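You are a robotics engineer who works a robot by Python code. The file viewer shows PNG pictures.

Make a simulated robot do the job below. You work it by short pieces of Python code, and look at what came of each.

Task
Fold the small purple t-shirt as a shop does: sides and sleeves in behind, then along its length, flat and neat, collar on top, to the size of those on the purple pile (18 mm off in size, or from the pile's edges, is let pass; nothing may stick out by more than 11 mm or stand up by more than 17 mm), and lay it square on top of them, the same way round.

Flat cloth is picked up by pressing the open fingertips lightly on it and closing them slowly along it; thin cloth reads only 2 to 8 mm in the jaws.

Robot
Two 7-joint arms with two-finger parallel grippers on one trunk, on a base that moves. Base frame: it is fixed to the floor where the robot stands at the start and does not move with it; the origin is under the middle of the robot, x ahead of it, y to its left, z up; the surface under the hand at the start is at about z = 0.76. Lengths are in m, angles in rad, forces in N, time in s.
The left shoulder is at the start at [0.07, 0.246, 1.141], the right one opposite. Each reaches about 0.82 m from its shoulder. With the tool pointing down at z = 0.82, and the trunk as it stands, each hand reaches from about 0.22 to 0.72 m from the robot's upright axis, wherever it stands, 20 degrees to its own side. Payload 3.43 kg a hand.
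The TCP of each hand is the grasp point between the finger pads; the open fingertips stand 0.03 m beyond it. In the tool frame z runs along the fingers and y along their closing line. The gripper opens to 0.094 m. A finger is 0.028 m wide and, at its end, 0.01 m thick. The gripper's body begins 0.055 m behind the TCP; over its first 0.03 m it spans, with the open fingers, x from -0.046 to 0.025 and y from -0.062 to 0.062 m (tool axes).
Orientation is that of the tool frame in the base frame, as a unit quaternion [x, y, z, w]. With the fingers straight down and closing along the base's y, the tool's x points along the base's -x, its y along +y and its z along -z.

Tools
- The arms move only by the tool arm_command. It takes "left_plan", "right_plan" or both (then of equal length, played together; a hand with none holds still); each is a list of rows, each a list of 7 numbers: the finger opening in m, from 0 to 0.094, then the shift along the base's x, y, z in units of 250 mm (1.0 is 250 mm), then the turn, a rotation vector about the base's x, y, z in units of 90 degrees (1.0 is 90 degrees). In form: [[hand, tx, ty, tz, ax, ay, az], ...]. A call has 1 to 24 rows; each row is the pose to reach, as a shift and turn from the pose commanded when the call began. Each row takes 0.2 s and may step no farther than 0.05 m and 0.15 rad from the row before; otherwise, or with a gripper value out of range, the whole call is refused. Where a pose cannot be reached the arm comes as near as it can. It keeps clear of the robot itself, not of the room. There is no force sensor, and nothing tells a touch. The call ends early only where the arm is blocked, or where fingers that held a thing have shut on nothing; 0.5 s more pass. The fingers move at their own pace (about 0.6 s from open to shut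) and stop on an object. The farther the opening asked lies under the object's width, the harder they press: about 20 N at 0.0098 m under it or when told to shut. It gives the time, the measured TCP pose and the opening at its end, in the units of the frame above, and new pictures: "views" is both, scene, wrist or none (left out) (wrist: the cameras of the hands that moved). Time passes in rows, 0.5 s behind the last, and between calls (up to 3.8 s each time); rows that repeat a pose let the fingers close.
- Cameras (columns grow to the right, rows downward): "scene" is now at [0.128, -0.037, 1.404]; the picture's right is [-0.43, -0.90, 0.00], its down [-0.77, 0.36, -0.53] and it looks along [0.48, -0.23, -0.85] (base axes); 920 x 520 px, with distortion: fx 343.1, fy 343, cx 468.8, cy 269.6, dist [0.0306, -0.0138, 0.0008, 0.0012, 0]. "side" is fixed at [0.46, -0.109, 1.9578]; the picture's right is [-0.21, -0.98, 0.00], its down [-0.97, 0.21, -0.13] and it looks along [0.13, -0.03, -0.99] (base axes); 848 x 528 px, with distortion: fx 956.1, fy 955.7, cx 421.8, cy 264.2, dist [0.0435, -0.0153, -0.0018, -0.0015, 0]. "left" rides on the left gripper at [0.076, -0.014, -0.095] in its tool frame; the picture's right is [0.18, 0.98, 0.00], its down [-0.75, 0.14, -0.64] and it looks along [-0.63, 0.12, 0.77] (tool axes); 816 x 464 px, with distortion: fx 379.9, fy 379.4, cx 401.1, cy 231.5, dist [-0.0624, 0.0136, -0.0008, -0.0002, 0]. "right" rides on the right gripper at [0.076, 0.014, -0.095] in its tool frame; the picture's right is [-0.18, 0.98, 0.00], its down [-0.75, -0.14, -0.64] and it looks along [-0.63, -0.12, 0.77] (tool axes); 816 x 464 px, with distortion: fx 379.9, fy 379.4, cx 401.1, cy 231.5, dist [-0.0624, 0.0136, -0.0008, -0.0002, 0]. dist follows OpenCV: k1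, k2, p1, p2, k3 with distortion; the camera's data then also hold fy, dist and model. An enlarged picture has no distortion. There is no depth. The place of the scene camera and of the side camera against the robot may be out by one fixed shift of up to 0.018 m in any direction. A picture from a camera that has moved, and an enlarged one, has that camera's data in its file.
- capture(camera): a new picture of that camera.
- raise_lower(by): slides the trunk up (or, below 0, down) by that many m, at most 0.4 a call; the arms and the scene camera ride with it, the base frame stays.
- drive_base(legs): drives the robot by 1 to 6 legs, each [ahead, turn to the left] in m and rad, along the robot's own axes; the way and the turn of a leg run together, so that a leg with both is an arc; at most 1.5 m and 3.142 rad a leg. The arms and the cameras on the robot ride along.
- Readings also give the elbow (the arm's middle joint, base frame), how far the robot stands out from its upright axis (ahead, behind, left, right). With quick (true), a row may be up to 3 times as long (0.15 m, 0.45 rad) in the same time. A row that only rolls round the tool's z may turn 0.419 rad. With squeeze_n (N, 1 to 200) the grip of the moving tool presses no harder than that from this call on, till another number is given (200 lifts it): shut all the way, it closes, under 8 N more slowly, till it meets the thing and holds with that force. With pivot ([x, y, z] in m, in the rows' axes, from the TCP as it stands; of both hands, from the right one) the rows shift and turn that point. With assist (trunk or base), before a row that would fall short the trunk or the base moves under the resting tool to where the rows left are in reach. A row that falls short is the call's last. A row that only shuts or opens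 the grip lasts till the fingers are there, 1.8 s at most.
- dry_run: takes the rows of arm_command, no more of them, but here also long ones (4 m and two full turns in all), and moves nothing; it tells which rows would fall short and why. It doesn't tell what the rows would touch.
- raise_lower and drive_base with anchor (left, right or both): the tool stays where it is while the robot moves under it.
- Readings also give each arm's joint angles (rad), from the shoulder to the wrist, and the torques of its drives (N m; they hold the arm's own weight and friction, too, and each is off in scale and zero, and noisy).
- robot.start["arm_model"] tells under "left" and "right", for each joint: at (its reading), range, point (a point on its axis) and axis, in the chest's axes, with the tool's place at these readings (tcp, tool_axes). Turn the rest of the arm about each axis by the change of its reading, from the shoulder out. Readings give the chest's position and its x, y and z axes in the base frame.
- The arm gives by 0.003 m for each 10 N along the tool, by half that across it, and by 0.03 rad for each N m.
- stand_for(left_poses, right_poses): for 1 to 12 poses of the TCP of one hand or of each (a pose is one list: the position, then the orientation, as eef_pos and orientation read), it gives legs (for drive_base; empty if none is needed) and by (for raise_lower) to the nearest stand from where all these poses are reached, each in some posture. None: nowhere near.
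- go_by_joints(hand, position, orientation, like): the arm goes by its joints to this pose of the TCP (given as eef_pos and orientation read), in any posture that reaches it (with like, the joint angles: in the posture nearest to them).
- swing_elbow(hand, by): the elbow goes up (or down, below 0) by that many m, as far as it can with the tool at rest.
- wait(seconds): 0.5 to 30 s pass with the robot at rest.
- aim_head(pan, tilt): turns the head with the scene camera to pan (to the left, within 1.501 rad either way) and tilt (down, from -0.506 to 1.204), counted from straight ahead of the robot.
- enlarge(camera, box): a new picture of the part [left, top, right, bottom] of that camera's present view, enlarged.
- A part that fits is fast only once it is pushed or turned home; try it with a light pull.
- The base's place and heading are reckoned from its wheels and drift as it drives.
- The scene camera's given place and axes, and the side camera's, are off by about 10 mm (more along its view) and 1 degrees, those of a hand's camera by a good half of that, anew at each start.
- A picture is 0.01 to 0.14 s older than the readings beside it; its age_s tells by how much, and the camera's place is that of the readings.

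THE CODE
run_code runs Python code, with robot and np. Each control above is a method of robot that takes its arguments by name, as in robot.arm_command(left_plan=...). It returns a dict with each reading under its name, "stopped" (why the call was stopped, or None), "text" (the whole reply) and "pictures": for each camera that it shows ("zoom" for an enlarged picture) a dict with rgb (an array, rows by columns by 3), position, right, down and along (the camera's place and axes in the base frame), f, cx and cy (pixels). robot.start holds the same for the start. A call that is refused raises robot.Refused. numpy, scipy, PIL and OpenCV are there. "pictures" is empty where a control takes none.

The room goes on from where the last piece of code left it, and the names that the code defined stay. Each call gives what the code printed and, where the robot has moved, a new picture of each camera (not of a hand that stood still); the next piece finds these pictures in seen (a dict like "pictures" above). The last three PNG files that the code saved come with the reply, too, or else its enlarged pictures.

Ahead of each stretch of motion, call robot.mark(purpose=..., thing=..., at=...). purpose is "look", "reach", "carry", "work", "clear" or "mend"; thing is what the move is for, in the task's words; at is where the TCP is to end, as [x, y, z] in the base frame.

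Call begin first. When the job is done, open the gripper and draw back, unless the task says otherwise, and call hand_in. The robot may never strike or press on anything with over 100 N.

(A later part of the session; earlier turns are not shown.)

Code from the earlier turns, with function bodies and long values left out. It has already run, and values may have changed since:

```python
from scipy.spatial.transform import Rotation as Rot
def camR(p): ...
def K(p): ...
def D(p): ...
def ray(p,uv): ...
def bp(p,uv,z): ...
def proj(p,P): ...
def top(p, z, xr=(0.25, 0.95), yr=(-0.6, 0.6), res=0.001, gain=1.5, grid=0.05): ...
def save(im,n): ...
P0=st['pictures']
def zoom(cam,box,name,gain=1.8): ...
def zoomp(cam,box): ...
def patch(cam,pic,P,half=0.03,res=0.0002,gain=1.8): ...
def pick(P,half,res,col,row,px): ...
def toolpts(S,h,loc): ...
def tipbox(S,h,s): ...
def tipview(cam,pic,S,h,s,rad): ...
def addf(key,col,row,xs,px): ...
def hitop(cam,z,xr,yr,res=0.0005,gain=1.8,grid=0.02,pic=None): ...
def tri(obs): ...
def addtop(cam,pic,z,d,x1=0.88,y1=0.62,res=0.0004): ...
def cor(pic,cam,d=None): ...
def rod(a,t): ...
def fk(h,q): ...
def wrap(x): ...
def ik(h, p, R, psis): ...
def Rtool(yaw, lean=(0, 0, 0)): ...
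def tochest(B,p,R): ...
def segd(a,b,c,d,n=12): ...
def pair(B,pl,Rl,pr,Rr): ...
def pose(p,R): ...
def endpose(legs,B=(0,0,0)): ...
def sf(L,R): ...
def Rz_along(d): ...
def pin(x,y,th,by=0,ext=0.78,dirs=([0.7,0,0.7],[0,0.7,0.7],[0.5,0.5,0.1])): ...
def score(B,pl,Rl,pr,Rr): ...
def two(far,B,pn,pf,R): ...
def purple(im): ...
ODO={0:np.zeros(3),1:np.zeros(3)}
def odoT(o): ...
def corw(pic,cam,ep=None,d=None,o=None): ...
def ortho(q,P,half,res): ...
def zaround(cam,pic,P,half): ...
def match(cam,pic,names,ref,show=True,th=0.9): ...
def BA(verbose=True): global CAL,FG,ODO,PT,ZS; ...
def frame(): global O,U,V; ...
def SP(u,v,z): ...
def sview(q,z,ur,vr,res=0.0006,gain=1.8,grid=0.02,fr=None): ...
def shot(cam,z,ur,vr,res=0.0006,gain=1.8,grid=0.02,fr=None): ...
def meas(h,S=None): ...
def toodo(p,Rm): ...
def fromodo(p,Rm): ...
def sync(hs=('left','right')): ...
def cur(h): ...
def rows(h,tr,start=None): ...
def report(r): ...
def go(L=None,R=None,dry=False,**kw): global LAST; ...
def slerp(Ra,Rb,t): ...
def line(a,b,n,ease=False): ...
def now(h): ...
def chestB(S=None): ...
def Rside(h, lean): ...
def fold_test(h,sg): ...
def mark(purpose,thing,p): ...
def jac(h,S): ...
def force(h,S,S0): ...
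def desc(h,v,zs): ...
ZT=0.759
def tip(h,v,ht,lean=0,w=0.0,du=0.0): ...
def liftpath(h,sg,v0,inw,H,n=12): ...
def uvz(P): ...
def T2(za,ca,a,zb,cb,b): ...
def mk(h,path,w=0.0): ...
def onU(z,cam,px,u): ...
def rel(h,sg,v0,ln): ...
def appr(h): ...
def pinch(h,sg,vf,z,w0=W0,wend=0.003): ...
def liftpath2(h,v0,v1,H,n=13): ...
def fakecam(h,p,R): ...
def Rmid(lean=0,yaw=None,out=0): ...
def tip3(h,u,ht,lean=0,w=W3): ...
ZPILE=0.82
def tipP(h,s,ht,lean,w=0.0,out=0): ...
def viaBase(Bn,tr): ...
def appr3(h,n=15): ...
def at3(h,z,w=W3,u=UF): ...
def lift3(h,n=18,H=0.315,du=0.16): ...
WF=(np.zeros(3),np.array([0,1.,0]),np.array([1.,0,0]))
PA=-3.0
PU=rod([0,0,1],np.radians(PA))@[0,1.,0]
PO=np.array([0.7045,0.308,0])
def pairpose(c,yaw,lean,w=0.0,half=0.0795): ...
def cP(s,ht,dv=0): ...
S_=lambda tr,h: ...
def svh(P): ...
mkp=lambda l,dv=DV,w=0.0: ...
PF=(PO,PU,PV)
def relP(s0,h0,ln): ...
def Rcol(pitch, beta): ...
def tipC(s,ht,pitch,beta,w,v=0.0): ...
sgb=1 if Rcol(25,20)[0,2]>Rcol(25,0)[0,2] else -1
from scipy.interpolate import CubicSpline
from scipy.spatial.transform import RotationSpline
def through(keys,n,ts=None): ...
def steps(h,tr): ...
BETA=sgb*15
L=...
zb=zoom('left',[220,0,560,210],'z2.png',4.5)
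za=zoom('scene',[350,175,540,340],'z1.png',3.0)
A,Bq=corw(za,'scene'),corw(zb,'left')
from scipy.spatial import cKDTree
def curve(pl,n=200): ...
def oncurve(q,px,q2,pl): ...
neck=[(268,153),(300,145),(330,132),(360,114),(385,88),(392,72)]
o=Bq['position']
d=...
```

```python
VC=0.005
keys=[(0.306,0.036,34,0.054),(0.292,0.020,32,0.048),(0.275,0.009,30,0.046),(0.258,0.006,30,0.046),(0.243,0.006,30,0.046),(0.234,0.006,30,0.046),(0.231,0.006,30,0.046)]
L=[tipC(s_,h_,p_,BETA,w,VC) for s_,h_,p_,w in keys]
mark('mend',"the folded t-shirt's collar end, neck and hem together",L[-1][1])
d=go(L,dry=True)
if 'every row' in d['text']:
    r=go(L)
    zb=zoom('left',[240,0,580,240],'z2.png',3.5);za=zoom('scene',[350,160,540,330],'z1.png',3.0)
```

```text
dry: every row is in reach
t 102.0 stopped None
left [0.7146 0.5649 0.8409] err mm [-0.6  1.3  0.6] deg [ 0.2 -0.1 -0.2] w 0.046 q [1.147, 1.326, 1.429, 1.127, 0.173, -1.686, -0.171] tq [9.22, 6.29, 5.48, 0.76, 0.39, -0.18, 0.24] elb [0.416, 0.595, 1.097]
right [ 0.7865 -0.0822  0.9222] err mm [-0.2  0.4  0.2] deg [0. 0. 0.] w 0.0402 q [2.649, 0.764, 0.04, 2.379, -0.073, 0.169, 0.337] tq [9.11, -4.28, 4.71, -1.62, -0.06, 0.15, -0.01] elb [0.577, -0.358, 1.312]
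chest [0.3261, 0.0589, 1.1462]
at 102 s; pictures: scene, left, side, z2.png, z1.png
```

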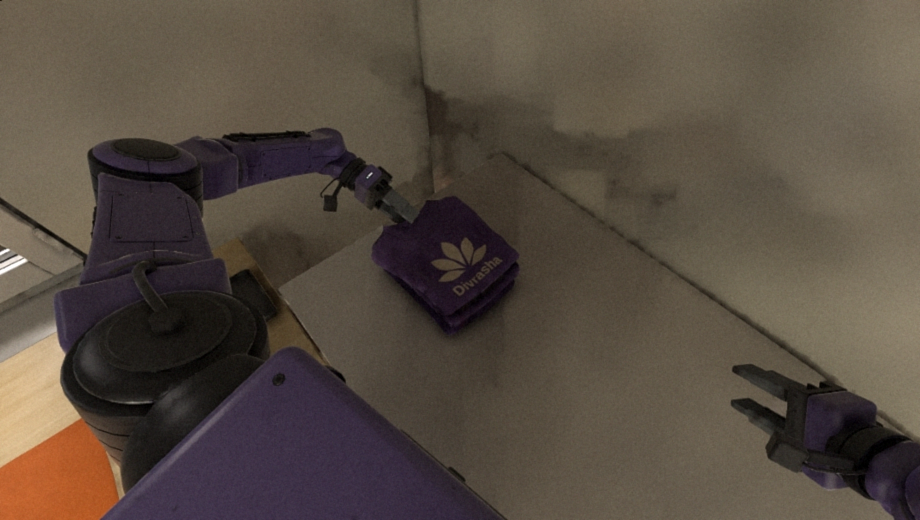

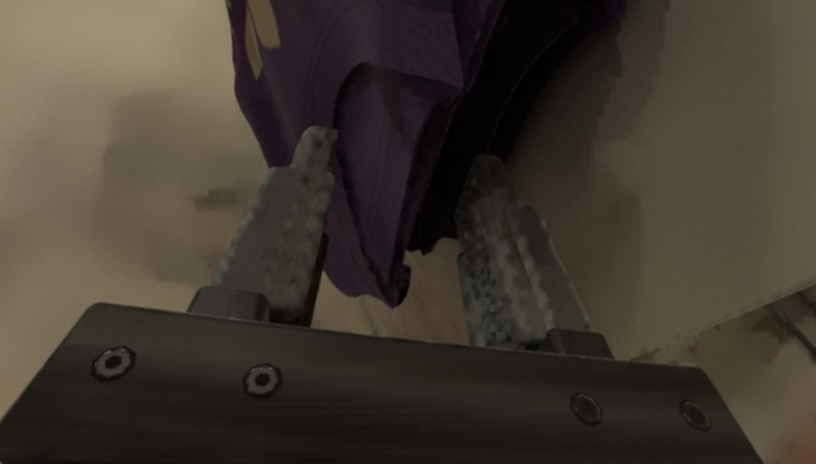

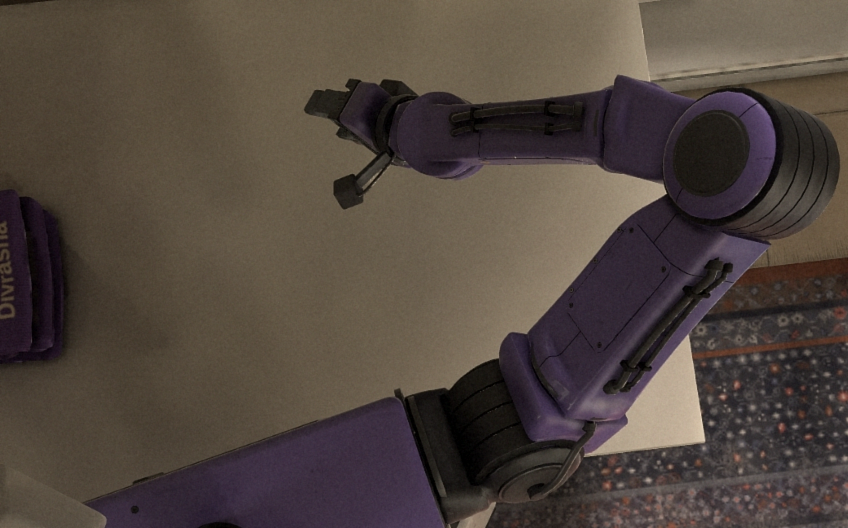

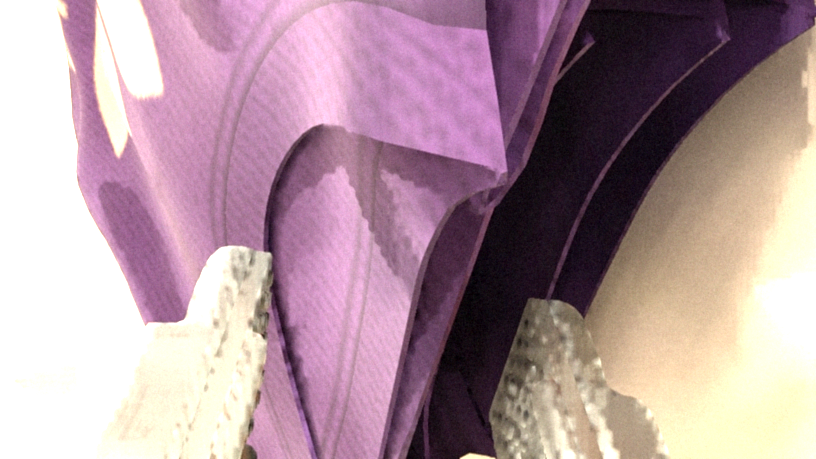

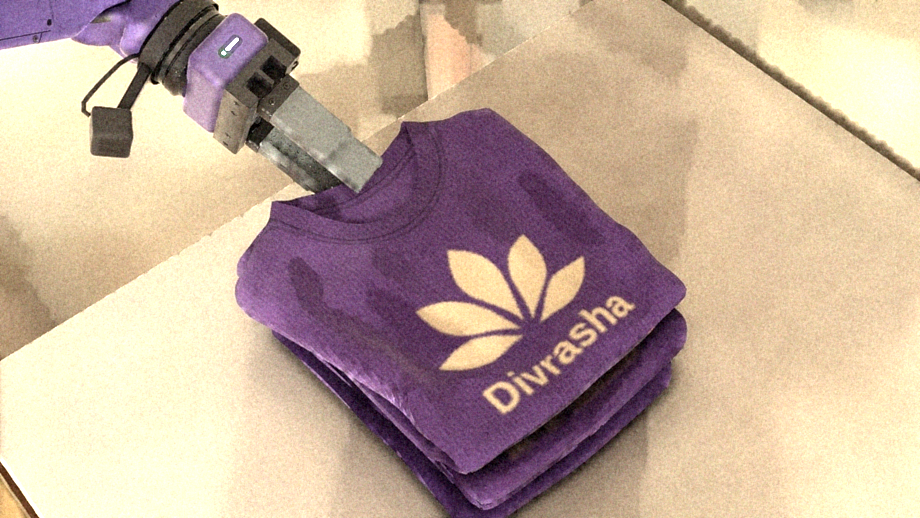

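```python
a=shot('side',ZT+0.012,(-0.04,0.08),(-0.13,0.13),0.0004,2.6,0.01,fr=PF)
b=sview(cor(P0['side'],'side'),ZT+0.012,(-0.04,0.08),(-0.13,0.13),0.0004,2.6,0.01,fr=PF)
save(np.hstack([a,b]),'s2.png')
save(shot('scene',ZPILE+0.012,(-0.04,0.32),(-0.15,0.15),0.0005,3.0,fr=PF),'s1.png')
A,Bq=corw(za,'scene'),corw(zb,'left')
X,e=tri([(A,(273,202)),(Bq,(505,178))]);print('near tip',svh(X),e)
p,R=meas('left')
for sy in(-1,1):
    print(sy,svh([p+R@[sx*0.0137,sy*y_,0.0296] for y_ in(0.0235,0.0335) for sx in(-1,1)]).tolist())
o=Bq['position'];print('cam',svh(o))
for n,px in(('neck',(420,280)),('neck',(400,380)),('hem',(470,260)),('hem',(440,340)),('hem',(410,425)),('pile1 tip',(592,40)),('pile2 tip',(728,38))):
    d=ray(Bq,px)[0];print(n,[svh(o+d*((s_-(o-PO)@PU)/(d@PU)))[0].tolist() for s_ in(0.235,0.243,0.251)])
```

```text
near tip [[ 0.2572 -0.0511  0.0163]] [np.float64(0.0008), np.float64(0.0008)]
-1 [[0.2235, 0.0174, 0.0286], [0.2175, -0.0091, 0.025], [0.2185, 0.0174, 0.0373], [0.2124, -0.0091, 0.0337]]
1 [[0.2472, 0.0175, -0.012], [0.2411, -0.0089, -0.0156], [0.2522, 0.0176, -0.0206], [0.2462, -0.0089, -0.0242]]
cam [[ 0.3077 -0.0927  0.0656]]
neck [[0.235, -0.0134, 0.0059], [0.243, -0.0221, 0.0124], [0.251, -0.0308, 0.019]]
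neck [[0.235, 0.0139, 0.0039], [0.243, 0.0022, 0.0107], [0.251, -0.0096, 0.0175]]
hem [[0.235, -0.0155, -0.0038], [0.243, -0.024, 0.0039], [0.251, -0.0325, 0.0115]]
hem [[0.235, 0.0045, -0.0031], [0.243, -0.0062, 0.0045], [0.251, -0.0169, 0.012]]
hem [[0.235, 0.0324, -0.0027], [0.243, 0.0187, 0.0048], [0.251, 0.0049, 0.0123]]
pile1 tip [[0.235, -0.052, -0.0121], [0.243, -0.0565, -0.0036], [0.251, -0.061, 0.005]]
pile2 tip [[0.235, -0.0507, -0.0405], [0.243, -0.0553, -0.0288], [0.251, -0.0599, -0.0171]]
at 102 s; pictures: s2.png, s1.png
```

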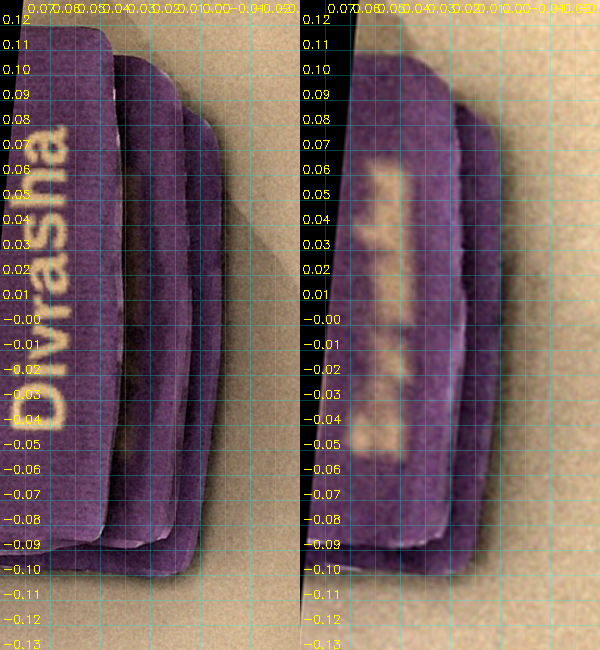

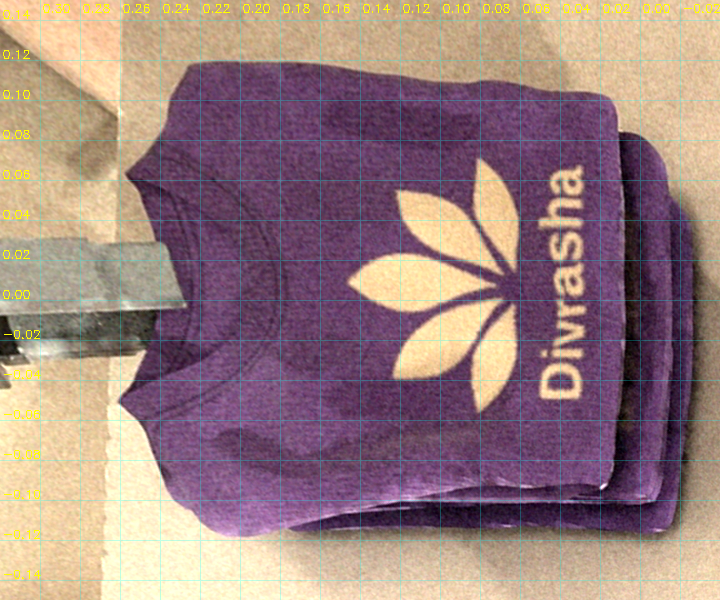

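```python
SI,SO=0.2045,0.2365;SC=(SI+SO)/2;WN=SO-SI
keys=[now('left'),tipC(0.255,0.012,34,BETA,0.046,VC),tipC(0.258,0.04,58,BETA*0.55,0.04,VC),tipC(0.232,0.042,82,BETA*0.1,WN,VC),tipC(SC,0.026,90,0,WN,VC)]
L=through(keys,12,[0,0.17,0.5,0.84,1])
L=[(0.046 if i<4 else WN,p,R) for i,(w,p,R) in enumerate(L)]
for w,p,R in L:
    print(svh([p+R@[0,sy*(w/2+y_),0.0296] for sy in(-1,1) for y_ in(0,0.01)])[:,[0,2]].tolist())
print(steps('left',L))
d=go(L,dry=True)
```

```text
[[0.2279, 0.027], [0.2228, 0.0355], [0.2517, -0.0124], [0.2569, -0.021]]
[[0.2375, 0.0291], [0.2321, 0.0375], [0.2623, -0.0097], [0.2677, -0.0181]]
[[0.2448, 0.0332], [0.239, 0.0413], [0.2716, -0.0042], [0.2775, -0.0123]]
[[0.2471, 0.0394], [0.2405, 0.0469], [0.2776, 0.0049], [0.2842, -0.0026]]
[[0.2499, 0.0418], [0.2423, 0.0484], [0.2742, 0.021], [0.2817, 0.0144]]
[[0.2444, 0.0485], [0.236, 0.0538], [0.2716, 0.0315], [0.28, 0.0262]]
[[0.2368, 0.052], [0.2276, 0.0561], [0.266, 0.0391], [0.2752, 0.0351]]
[[0.2282, 0.0518], [0.2187, 0.0546], [0.2589, 0.0426], [0.2685, 0.0397]]
[[0.2201, 0.0478], [0.2103, 0.0497], [0.2516, 0.0419], [0.2614, 0.04]]
[[0.2134, 0.0409], [0.2035, 0.042], [0.2452, 0.0375], [0.2552, 0.0364]]
[[0.2083, 0.0329], [0.1983, 0.0333], [0.2402, 0.0314], [0.2502, 0.0309]]
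[[0.2045, 0.026], [0.1945, 0.026], [0.2365, 0.026], [0.2465, 0.026]]
(np.float64(0.014), np.float64(0.159))
dry: every row is in reach
at 102 s; pictures: scene, side
```

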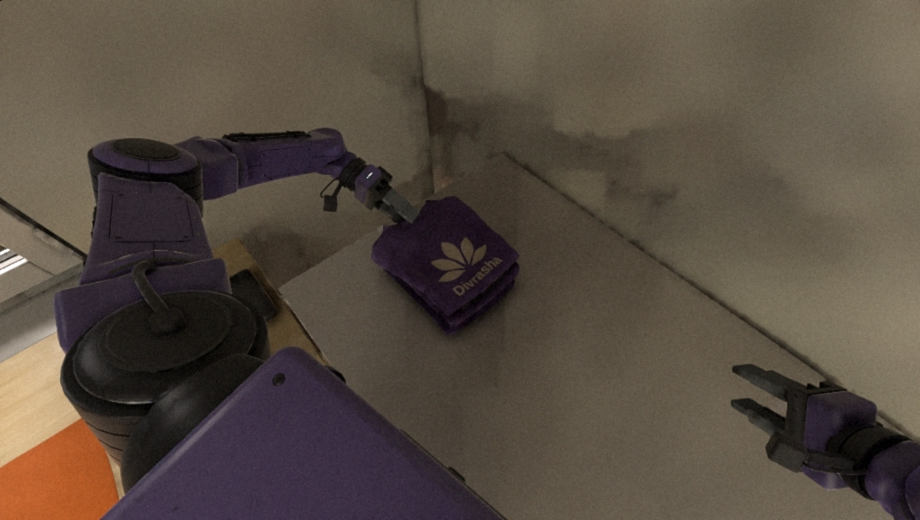

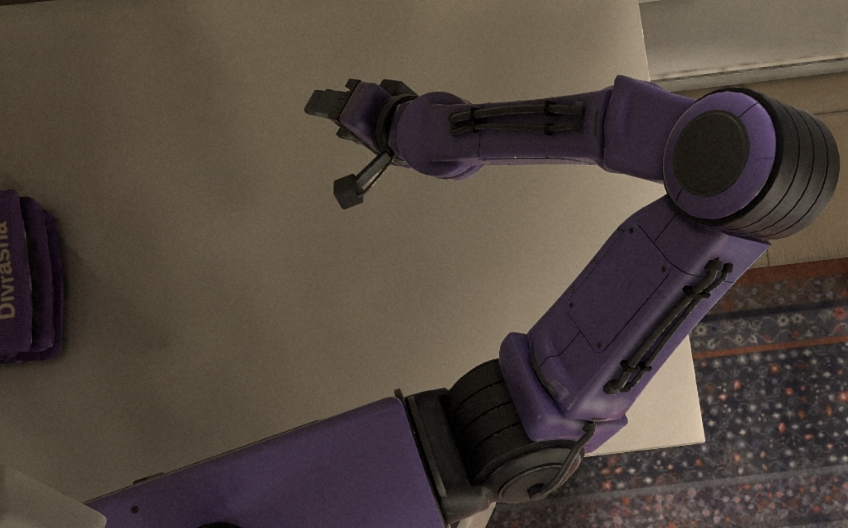

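```python
L=through(keys,14,[0,0.17,0.5,0.84,1]);L=[(0.046 if i<5 else WN,p,R) for i,(w,p,R) in enumerate(L)]
print(steps('left',L))
mark('mend',"the folded t-shirt's neck and hem, from above",tipC(SC,0.003,90,0,WN,VC)[1])
r=go(L);HOV=r
zb=zoom('left',[240,20,580,260],'z2.png',3.0)
save(shot('left',ZPILE+0.01,(0.16,0.29),(-0.07,0.07),0.0002,3.0,0.01,fr=PF),'s1.png')
```

```text
(np.float64(0.012), np.float64(0.136))
t 105.5 stopped None
left [0.7202 0.5281 0.8754] err mm [-0.9  0.1 -0.2] deg [ 0.1 -0.1  0.2] w 0.0322 q [1.52, 1.41, 1.4, 1.847, -1.157, -1.625, 0.754] tq [10.35, 1.46, 8.45, 0.55, 0.02, -0.14, 0.25] elb [0.402, 0.6, 1.132]
right [ 0.7865 -0.0823  0.9221] err mm [-0.2  0.3  0.1] deg [0. 0. 0.] w 0.0402 q [2.649, 0.763, 0.04, 2.379, -0.073, 0.168, 0.337] tq [9.32, -4.02, 4.71, -1.69, -0.07, 0.1, -0.01] elb [0.577, -0.358, 1.312]
chest [0.3262, 0.0588, 1.1461]
at 106 s; pictures: scene, left, side, z2.png, s1.png
```

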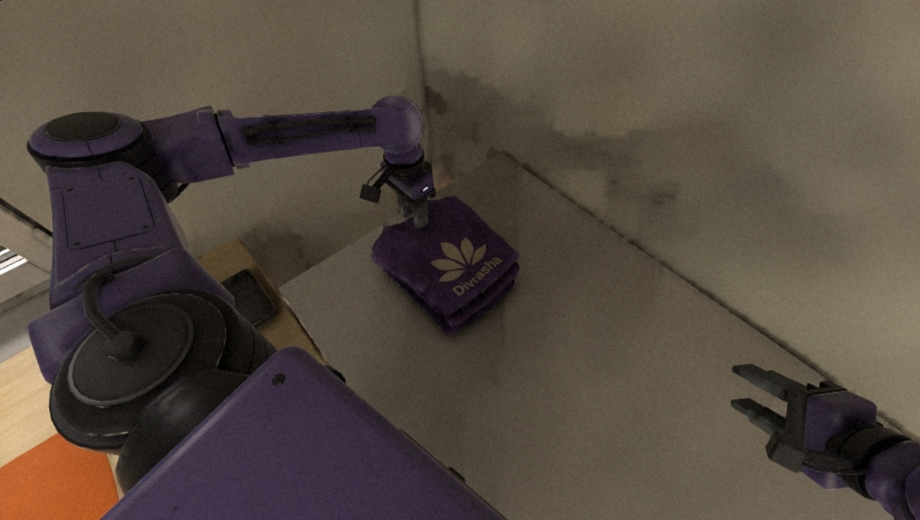

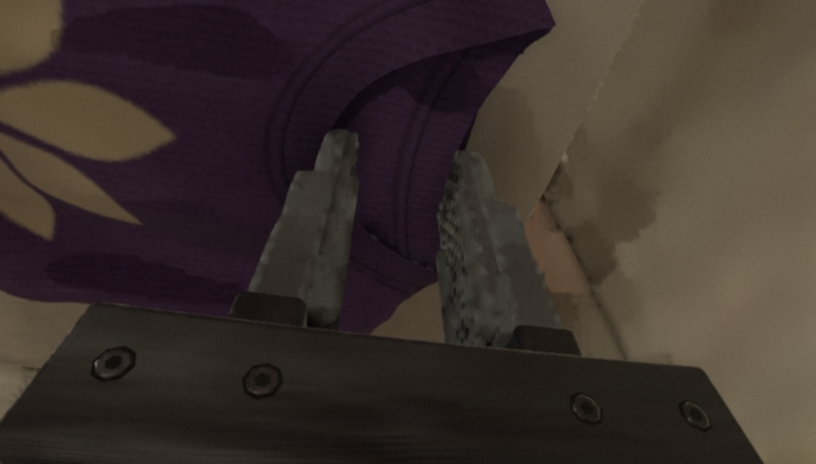

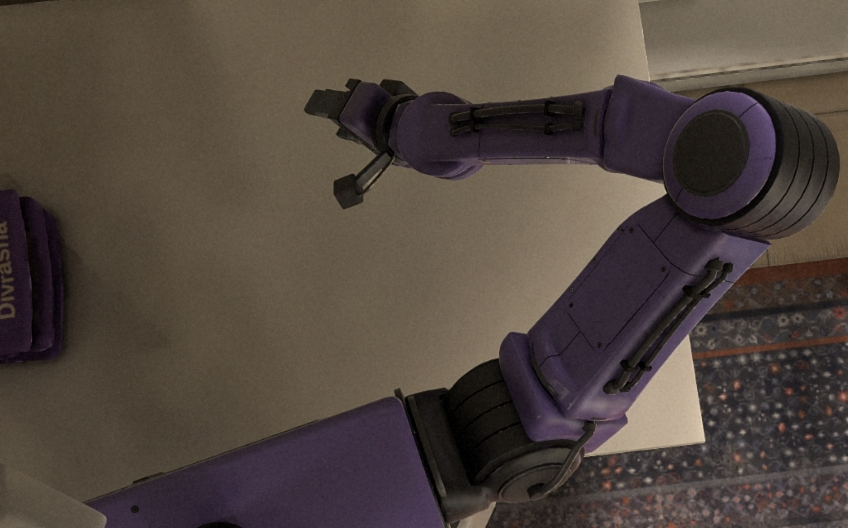

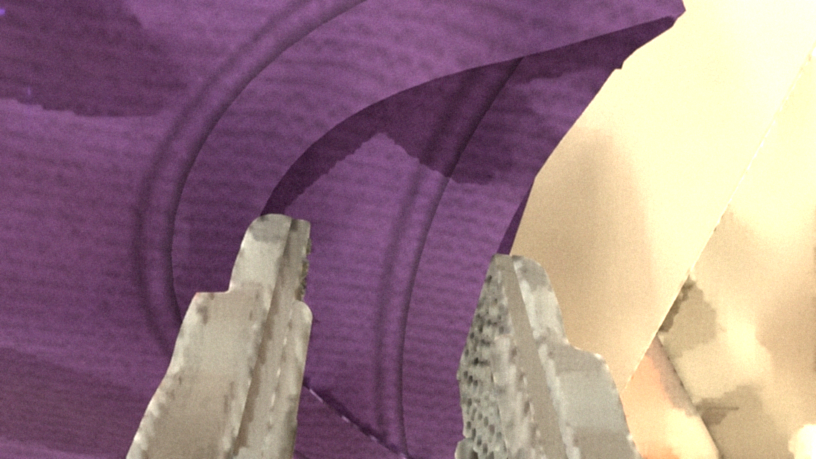

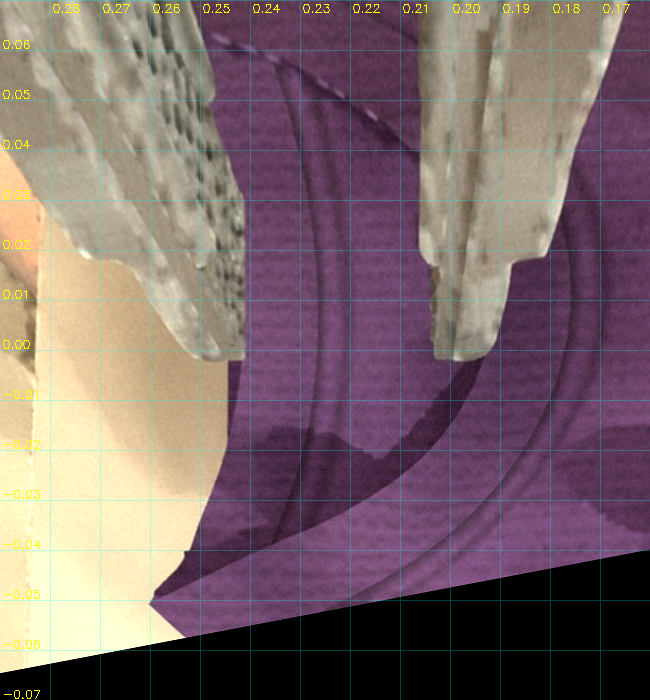

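```python
SI,SO=0.2025,0.2345;SC=(SI+SO)/2
L=[tipC(SC,h_,90,0,WN,VC) for h_ in(0.017,0.010,0.006,0.0035,0.002)]
r=go(L);print(force('left',r,HOV),svh(meas('left')[0]-[0,0,0.0296]))
zb=zoom('left',[240,20,580,260],'z2.png',3.0)
```

```text
t 106.8 stopped None
left [0.7205 0.5255 0.857 ] err mm [-0.4 -0.5  5.4] deg [-0.2 -0.3  0.1] w 0.0321 q [1.496, 1.393, 1.374, 1.829, -1.196, -1.557, 0.728] tq [6.0, 0.99, 4.47, 0.62, -0.04, 0.13, 0.22] elb [0.407, 0.6, 1.13]
right [ 0.7858 -0.083   0.9224] err mm [-0.9 -0.4  0.4] deg [ 0.1 -0.   0. ] w 0.0402 q [2.648, 0.764, 0.04, 2.377, -0.073, 0.169, 0.335] tq [8.95, -3.94, 4.77, -1.62, -0.07, 0.14, -0.02] elb [0.578, -0.358, 1.312]
chest [0.3252, 0.0579, 1.1463]
[-0.   0.8 11.4] [[0.218  0.0046 0.0074]]
at 107 s; pictures: scene, left, side, z2.png
```

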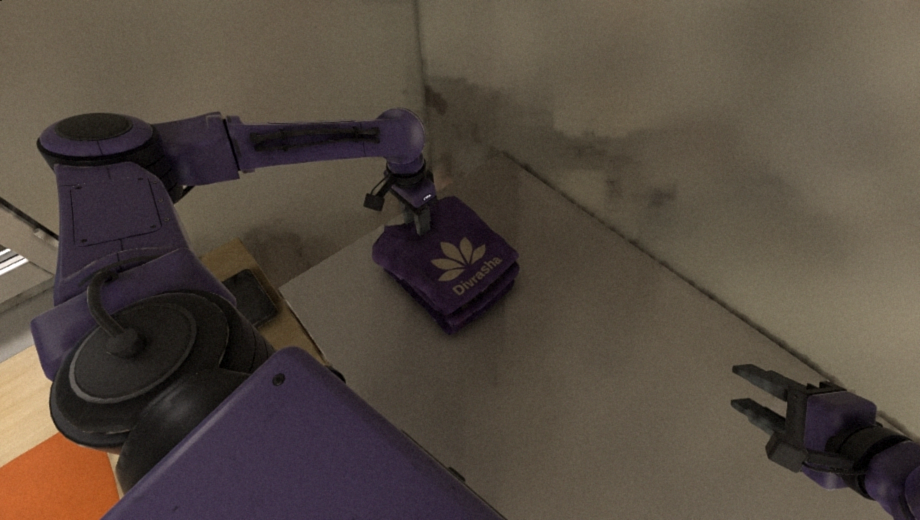

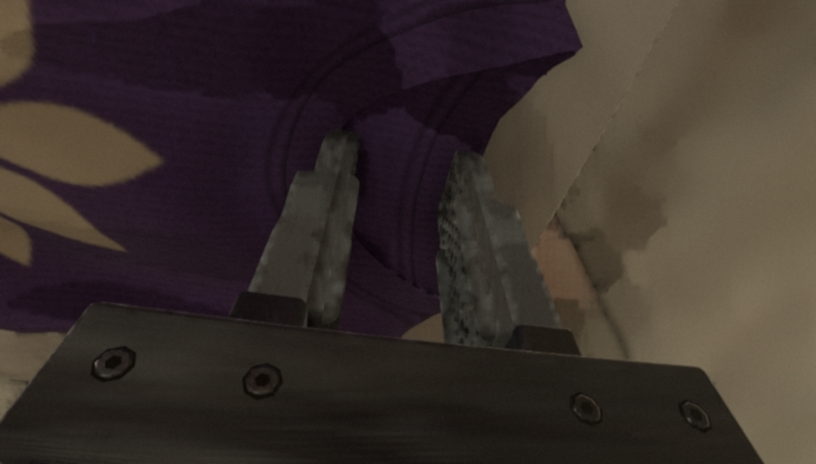

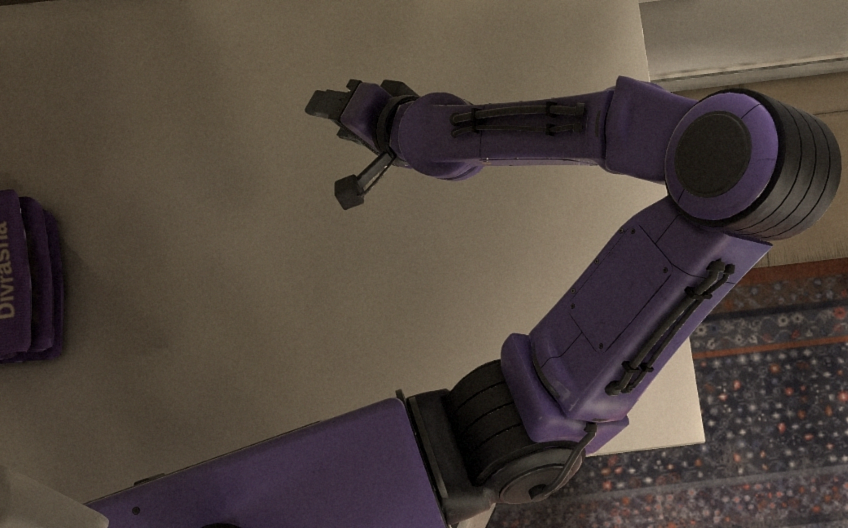

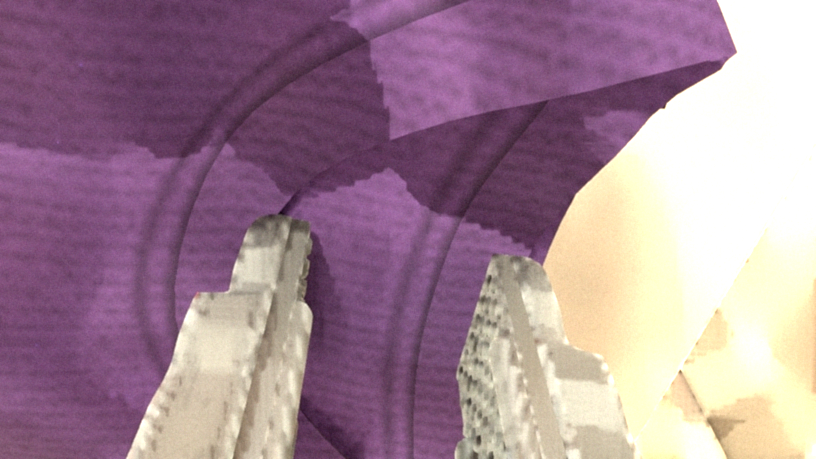

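```python
L=[tipC(SC,0.0048,88.5,0,WN,VC),tipC(SC,0.0052,88.5,0,WN,VC)]+[tipC(SC-(WN-w)*0.15,0.0052,88.5,0,w,VC) for w in(0.028,0.024,0.020)]
r=go(L);print(force('left',r,HOV),svh(meas('left')[0]-[0,0,0.0296]))
zb=zoom('left',[260,20,600,260],'z2.png',3.0);za=zoom('scene',[370,185,470,265],'z1.png',3.0)
```

```text
t 109.3 stopped None
left [0.7206 0.5249 0.8566] err mm [-0.3 -0.1  1.8] deg [-0.1 -0.1  0.2] w 0.0195 q [1.497, 1.395, 1.372, 1.82, -1.169, -1.552, 0.709] tq [8.98, 2.26, 6.42, 1.29, 0.05, 0.02, 0.26] elb [0.406, 0.6, 1.13]
right [ 0.7864 -0.0826  0.9222] err mm [-0.3  0.   0.2] deg [0. 0. 0.] w 0.0402 q [2.649, 0.763, 0.038, 2.379, -0.073, 0.168, 0.337] tq [9.2, -4.04, 4.73, -1.77, -0.04, 0.1, 0.0] elb [0.577, -0.358, 1.312]
chest [0.3261, 0.0584, 1.1462]
[5.6 0.2 0.2] [[0.2174 0.0047 0.007 ]]
at 109 s; pictures: scene, left, side, z2.png, z1.png
```

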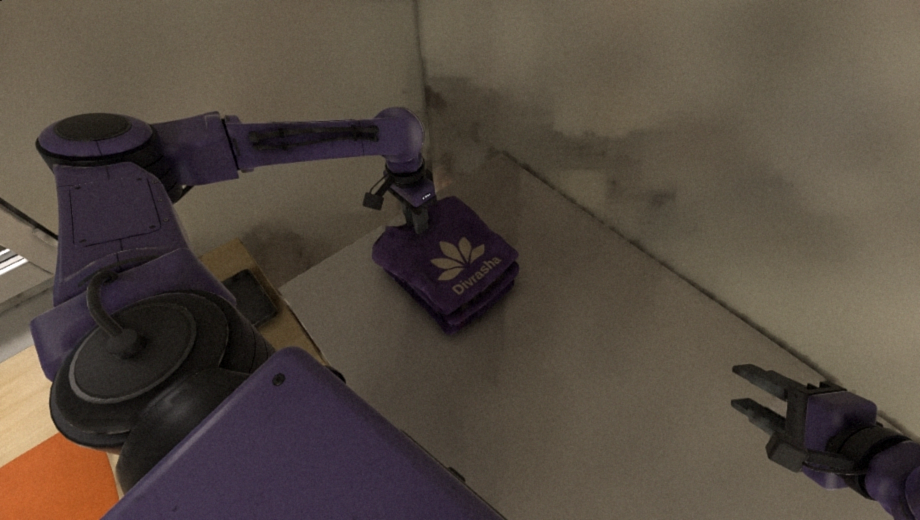

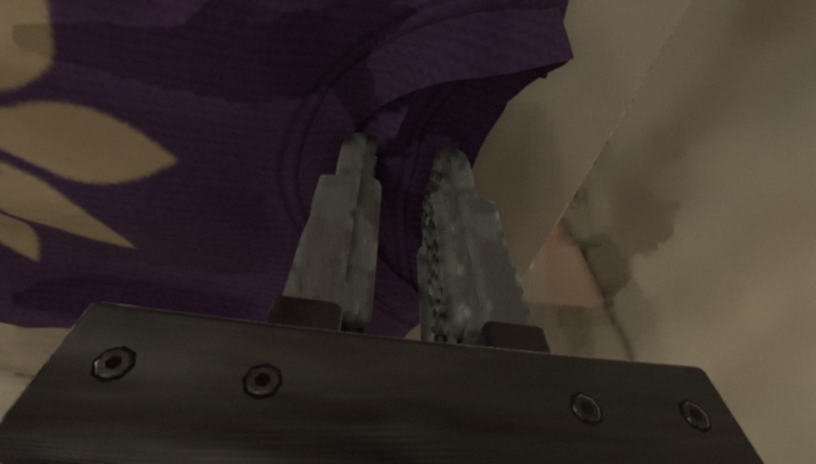

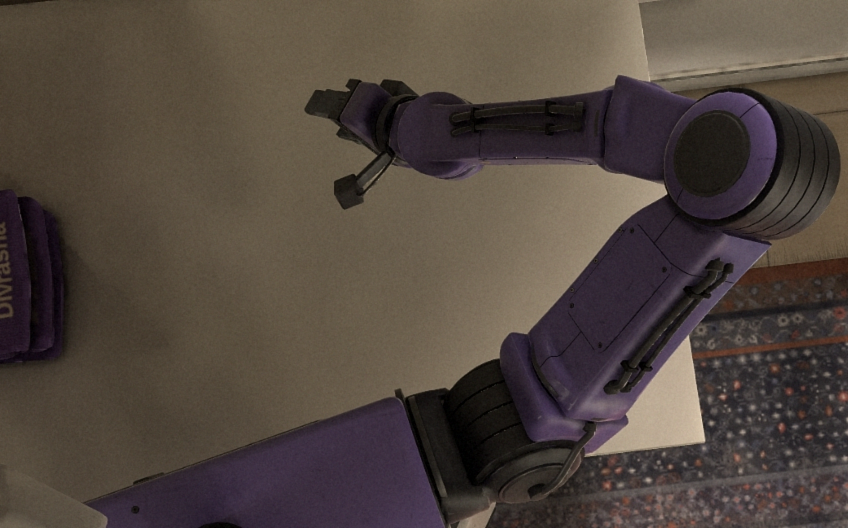

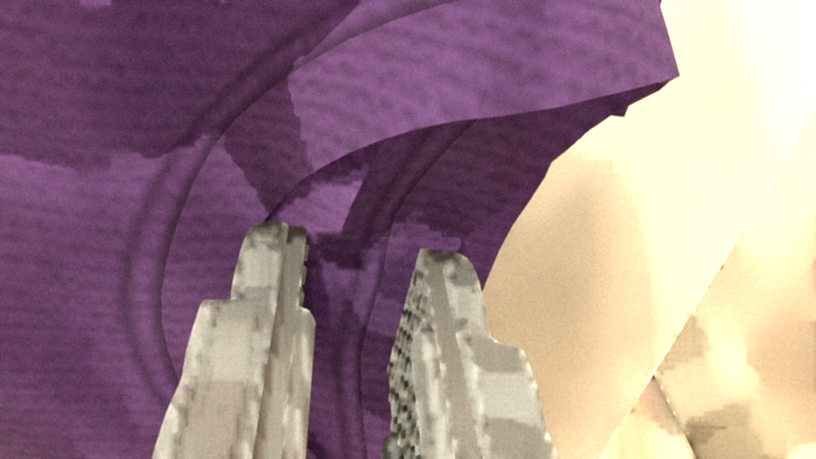

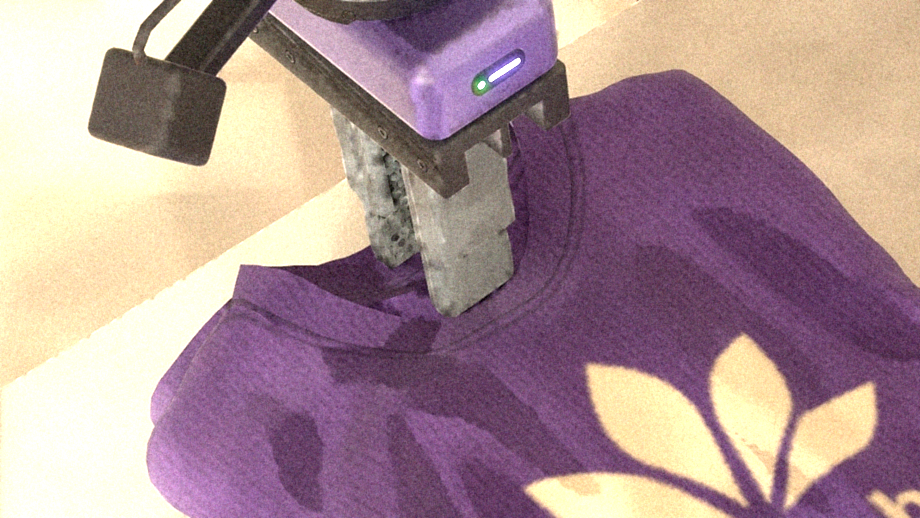

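```python
L=[tipC(SC-(WN-max(w,0.006))*0.15,0.005,88.5,0,w,VC) for w in(0.016,0.012,0.0)]
r=go(L);print(force('left',r,HOV),svh(meas('left')[0]-[0,0,0.0296]))
zb=zoom('left',[260,20,600,260],'z2.png',3.0);za=zoom('scene',[370,185,470,265],'z1.png',3.0)
```

```text
t 110.9 stopped None
left [0.7205 0.5227 0.8561] err mm [-0.3 -0.2  1.5] deg [ 0.1 -0.2  0.2] w 0.0017 q [1.499, 1.393, 1.368, 1.827, -1.175, -1.55, 0.719] tq [8.68, 1.78, 6.3, 1.31, 0.12, -0.17, 0.26] elb [0.406, 0.6, 1.13]
right [ 0.7865 -0.0827  0.9221] err mm [-0.2 -0.1  0.1] deg [0. 0. 0.] w 0.0402 q [2.649, 0.764, 0.04, 2.379, -0.073, 0.168, 0.337] tq [9.3, -4.38, 4.8, -1.54, -0.06, 0.11, -0.01] elb [0.577, -0.358, 1.312]
chest [0.3262, 0.0584, 1.1462]
[4.2 0.8 1.9] [[0.2152 0.0047 0.0065]]
at 111 s; pictures: scene, left, side, z2.png, z1.png
```

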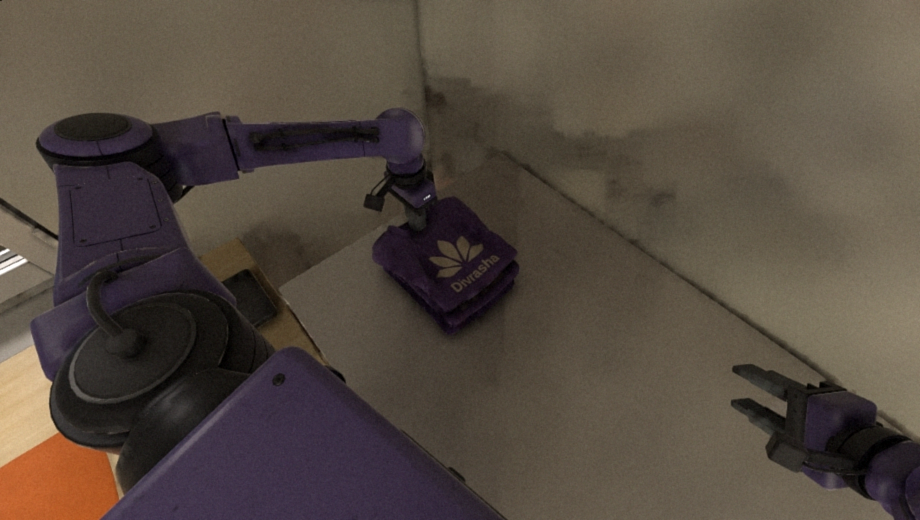

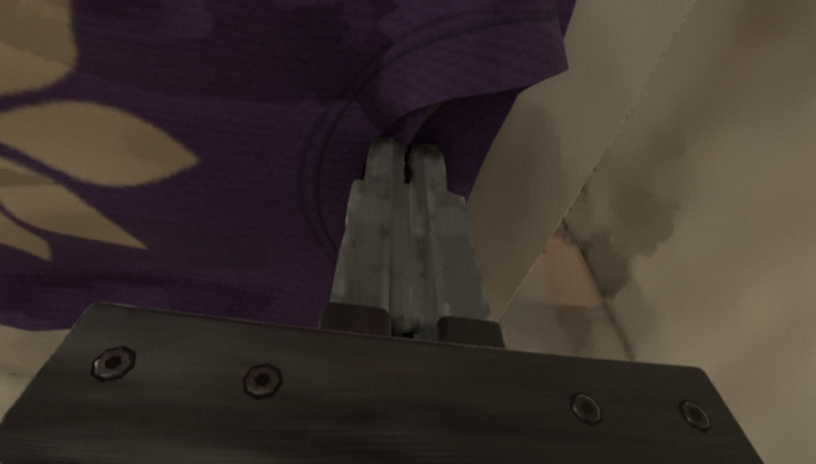

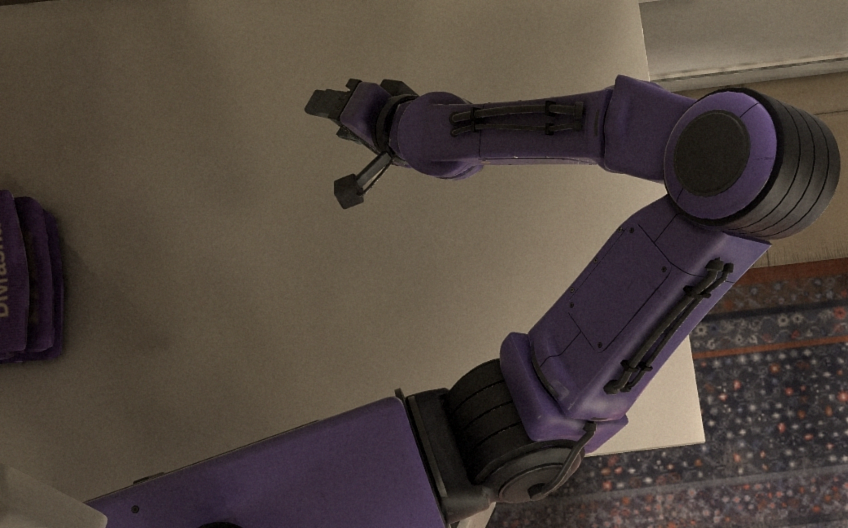

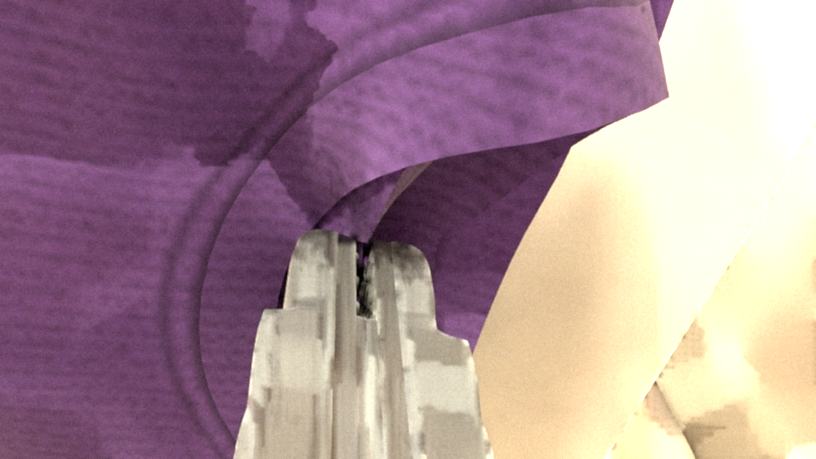

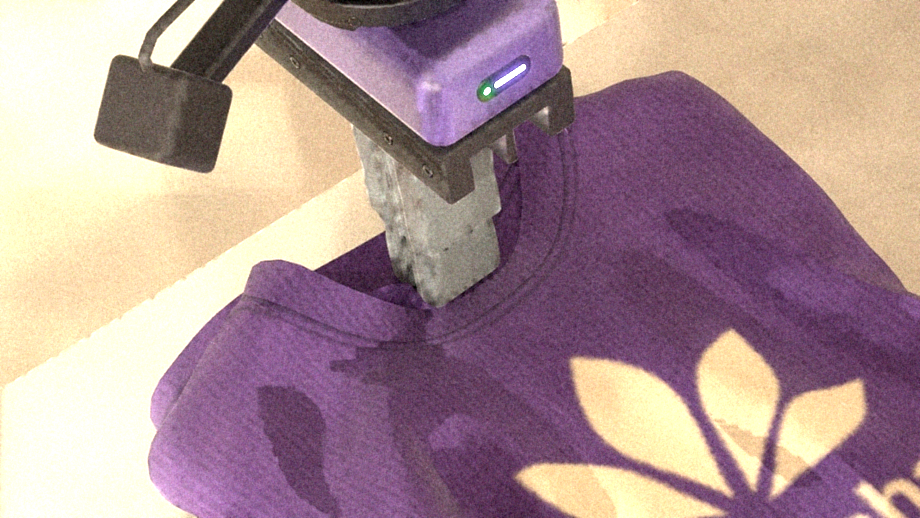

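```python
pk=[(0.213,0.016),(0.207,0.032),(0.197,0.052),(0.184,0.073),(0.168,0.094),(0.150,0.114),(0.130,0.133),(0.109,0.150),(0.088,0.165),(0.068,0.177),(0.050,0.186),(0.037,0.191),(0.030,0.193)]
L=[tipC(s_,h_,90,0,0.0,VC) for s_,h_ in pk]
print([round(float(np.hypot(s_-0.025,h_-0.012)),3) for s_,h_ in pk])
d=go(L+[tipC(-0.04,0.19,105,0,0,VC),tipC(-0.09,0.16,115,0,0,VC)],dry=True)
if 'every row' in d['text']:
    mark('mend',"raise the t-shirt's upper half to settle its side folds",L[-1][1])
    r=go(L)
    zb=zoom('left',[240,0,580,260],'z2.png',3.0);za=zoom('scene',[370,150,590,340],'z1.png',3.0)
```

```text
[0.188, 0.183, 0.177, 0.17, 0.165, 0.161, 0.16, 0.162, 0.165, 0.171, 0.176, 0.179, 0.181]
dry: every row is in reach
t 114.0 stopped None
left [0.7106 0.3381 1.0423] err mm [-0.4  0.4 -0.3] deg [ 0.1 -0.1  0.2] w 0.0017 q [1.829, 1.114, 1.552, 2.121, -0.654, -2.089, 1.552] tq [11.82, -0.68, 7.83, -1.4, 0.06, 0.04, 0.25] elb [0.48, 0.576, 1.181]
right [ 0.7867 -0.0824  0.922 ] err mm [0.  0.2 0. ] deg [0. 0. 0.] w 0.0402 q [2.646, 0.764, 0.04, 2.377, -0.073, 0.171, 0.333] tq [9.59, -3.9, 4.82, -1.67, -0.05, 0.07, -0.02] elb [0.578, -0.358, 1.312]
chest [0.3264, 0.0587, 1.1469]
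at 114 s; pictures: scene, left, side, z2.png, z1.png
```

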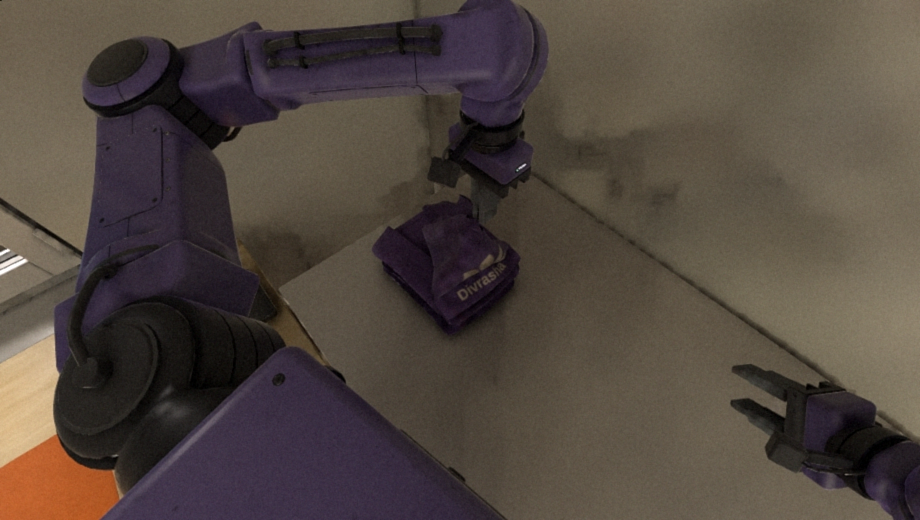

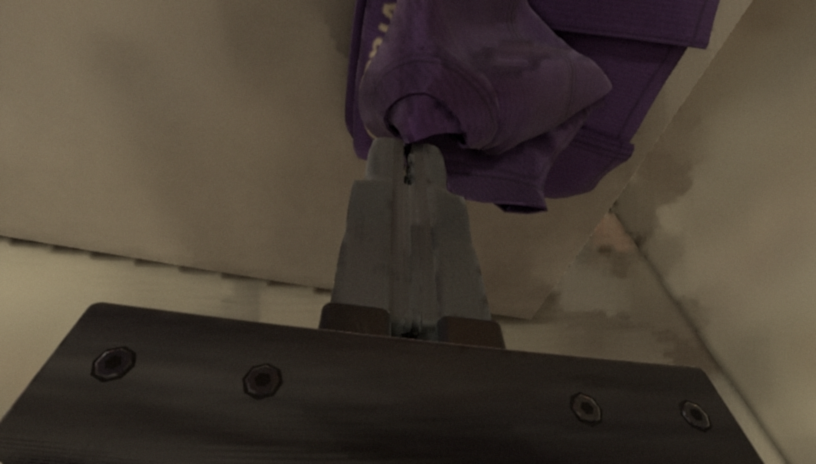

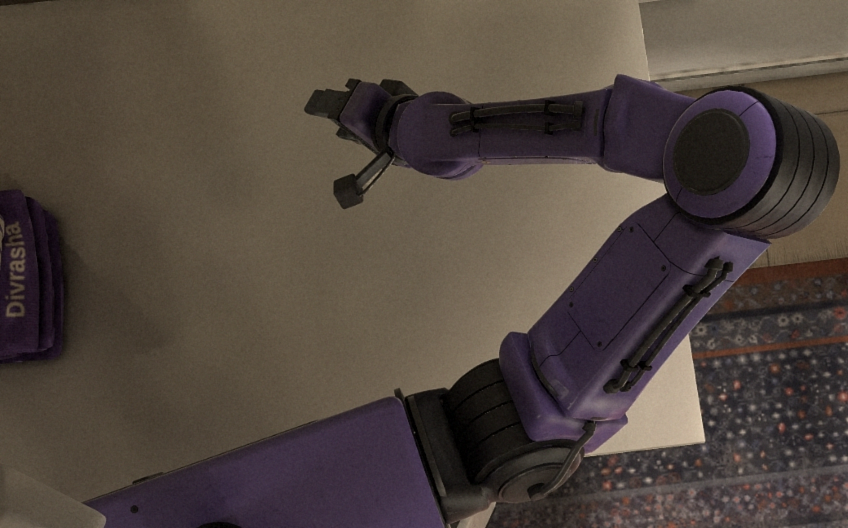

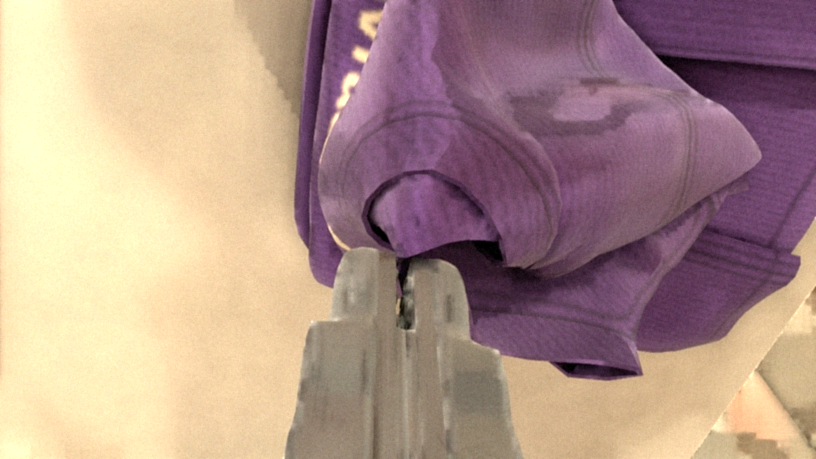

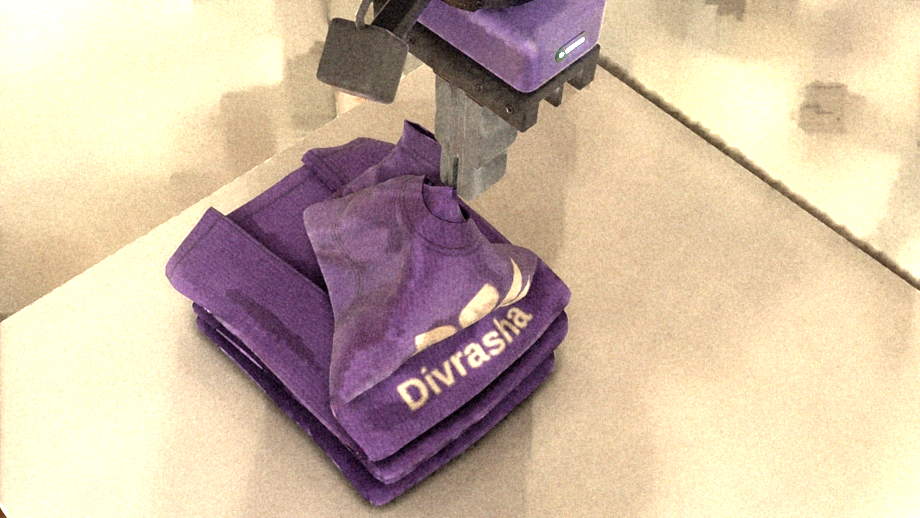

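```python
HT=ZT-ZPILE
pk=[(0.015,0.196,90),(-0.01,0.196,90),(-0.04,0.19,89),(-0.072,0.178,88),(-0.105,0.162,87),(-0.138,0.144,86),(-0.171,0.126,84),(-0.204,0.108,82),(-0.237,0.09,80),(-0.27,0.072,79),(-0.303,0.055,78),(-0.336,0.038,77),(-0.368,0.022,76),(-0.398,0.007,75),(-0.426,-0.007,74),(-0.452,-0.02,73),(-0.475,-0.031,72),(-0.494,-0.04,71),(-0.507,-0.046,70),(-0.513,-0.049,70)]
L=[tipC(s_,h_,p_,0,0.0,VC) for s_,h_,p_ in pk]
park=(0.056,np.array([0.72,-0.43,0.96]),Rtool(PA+90))
Rr=through([now('right'),(0.056,np.array([0.77,-0.28,0.96]),slerp(now('right')[2],park[2],0.5)),park],18)+[park]*2
print(steps('left',L),steps('right',Rr))
d=go(L,Rr,dry=True)
```

```text
(np.float64(0.037), np.float64(0.035)) (np.float64(0.026), np.float64(0.156))
dry: left hand would fall short: row 19, 20 (row 19: the arm would meet the robot's body; short by 0.017 m and 0.017 rad; no clear posture reaches the last pose from here; it does with the tool turned by [-0.192, -0.157, 0.07] rad about the base axes; with assist the robot looks for a place from which the rows are in reach)
at 114 s; pictures: scene, side
```

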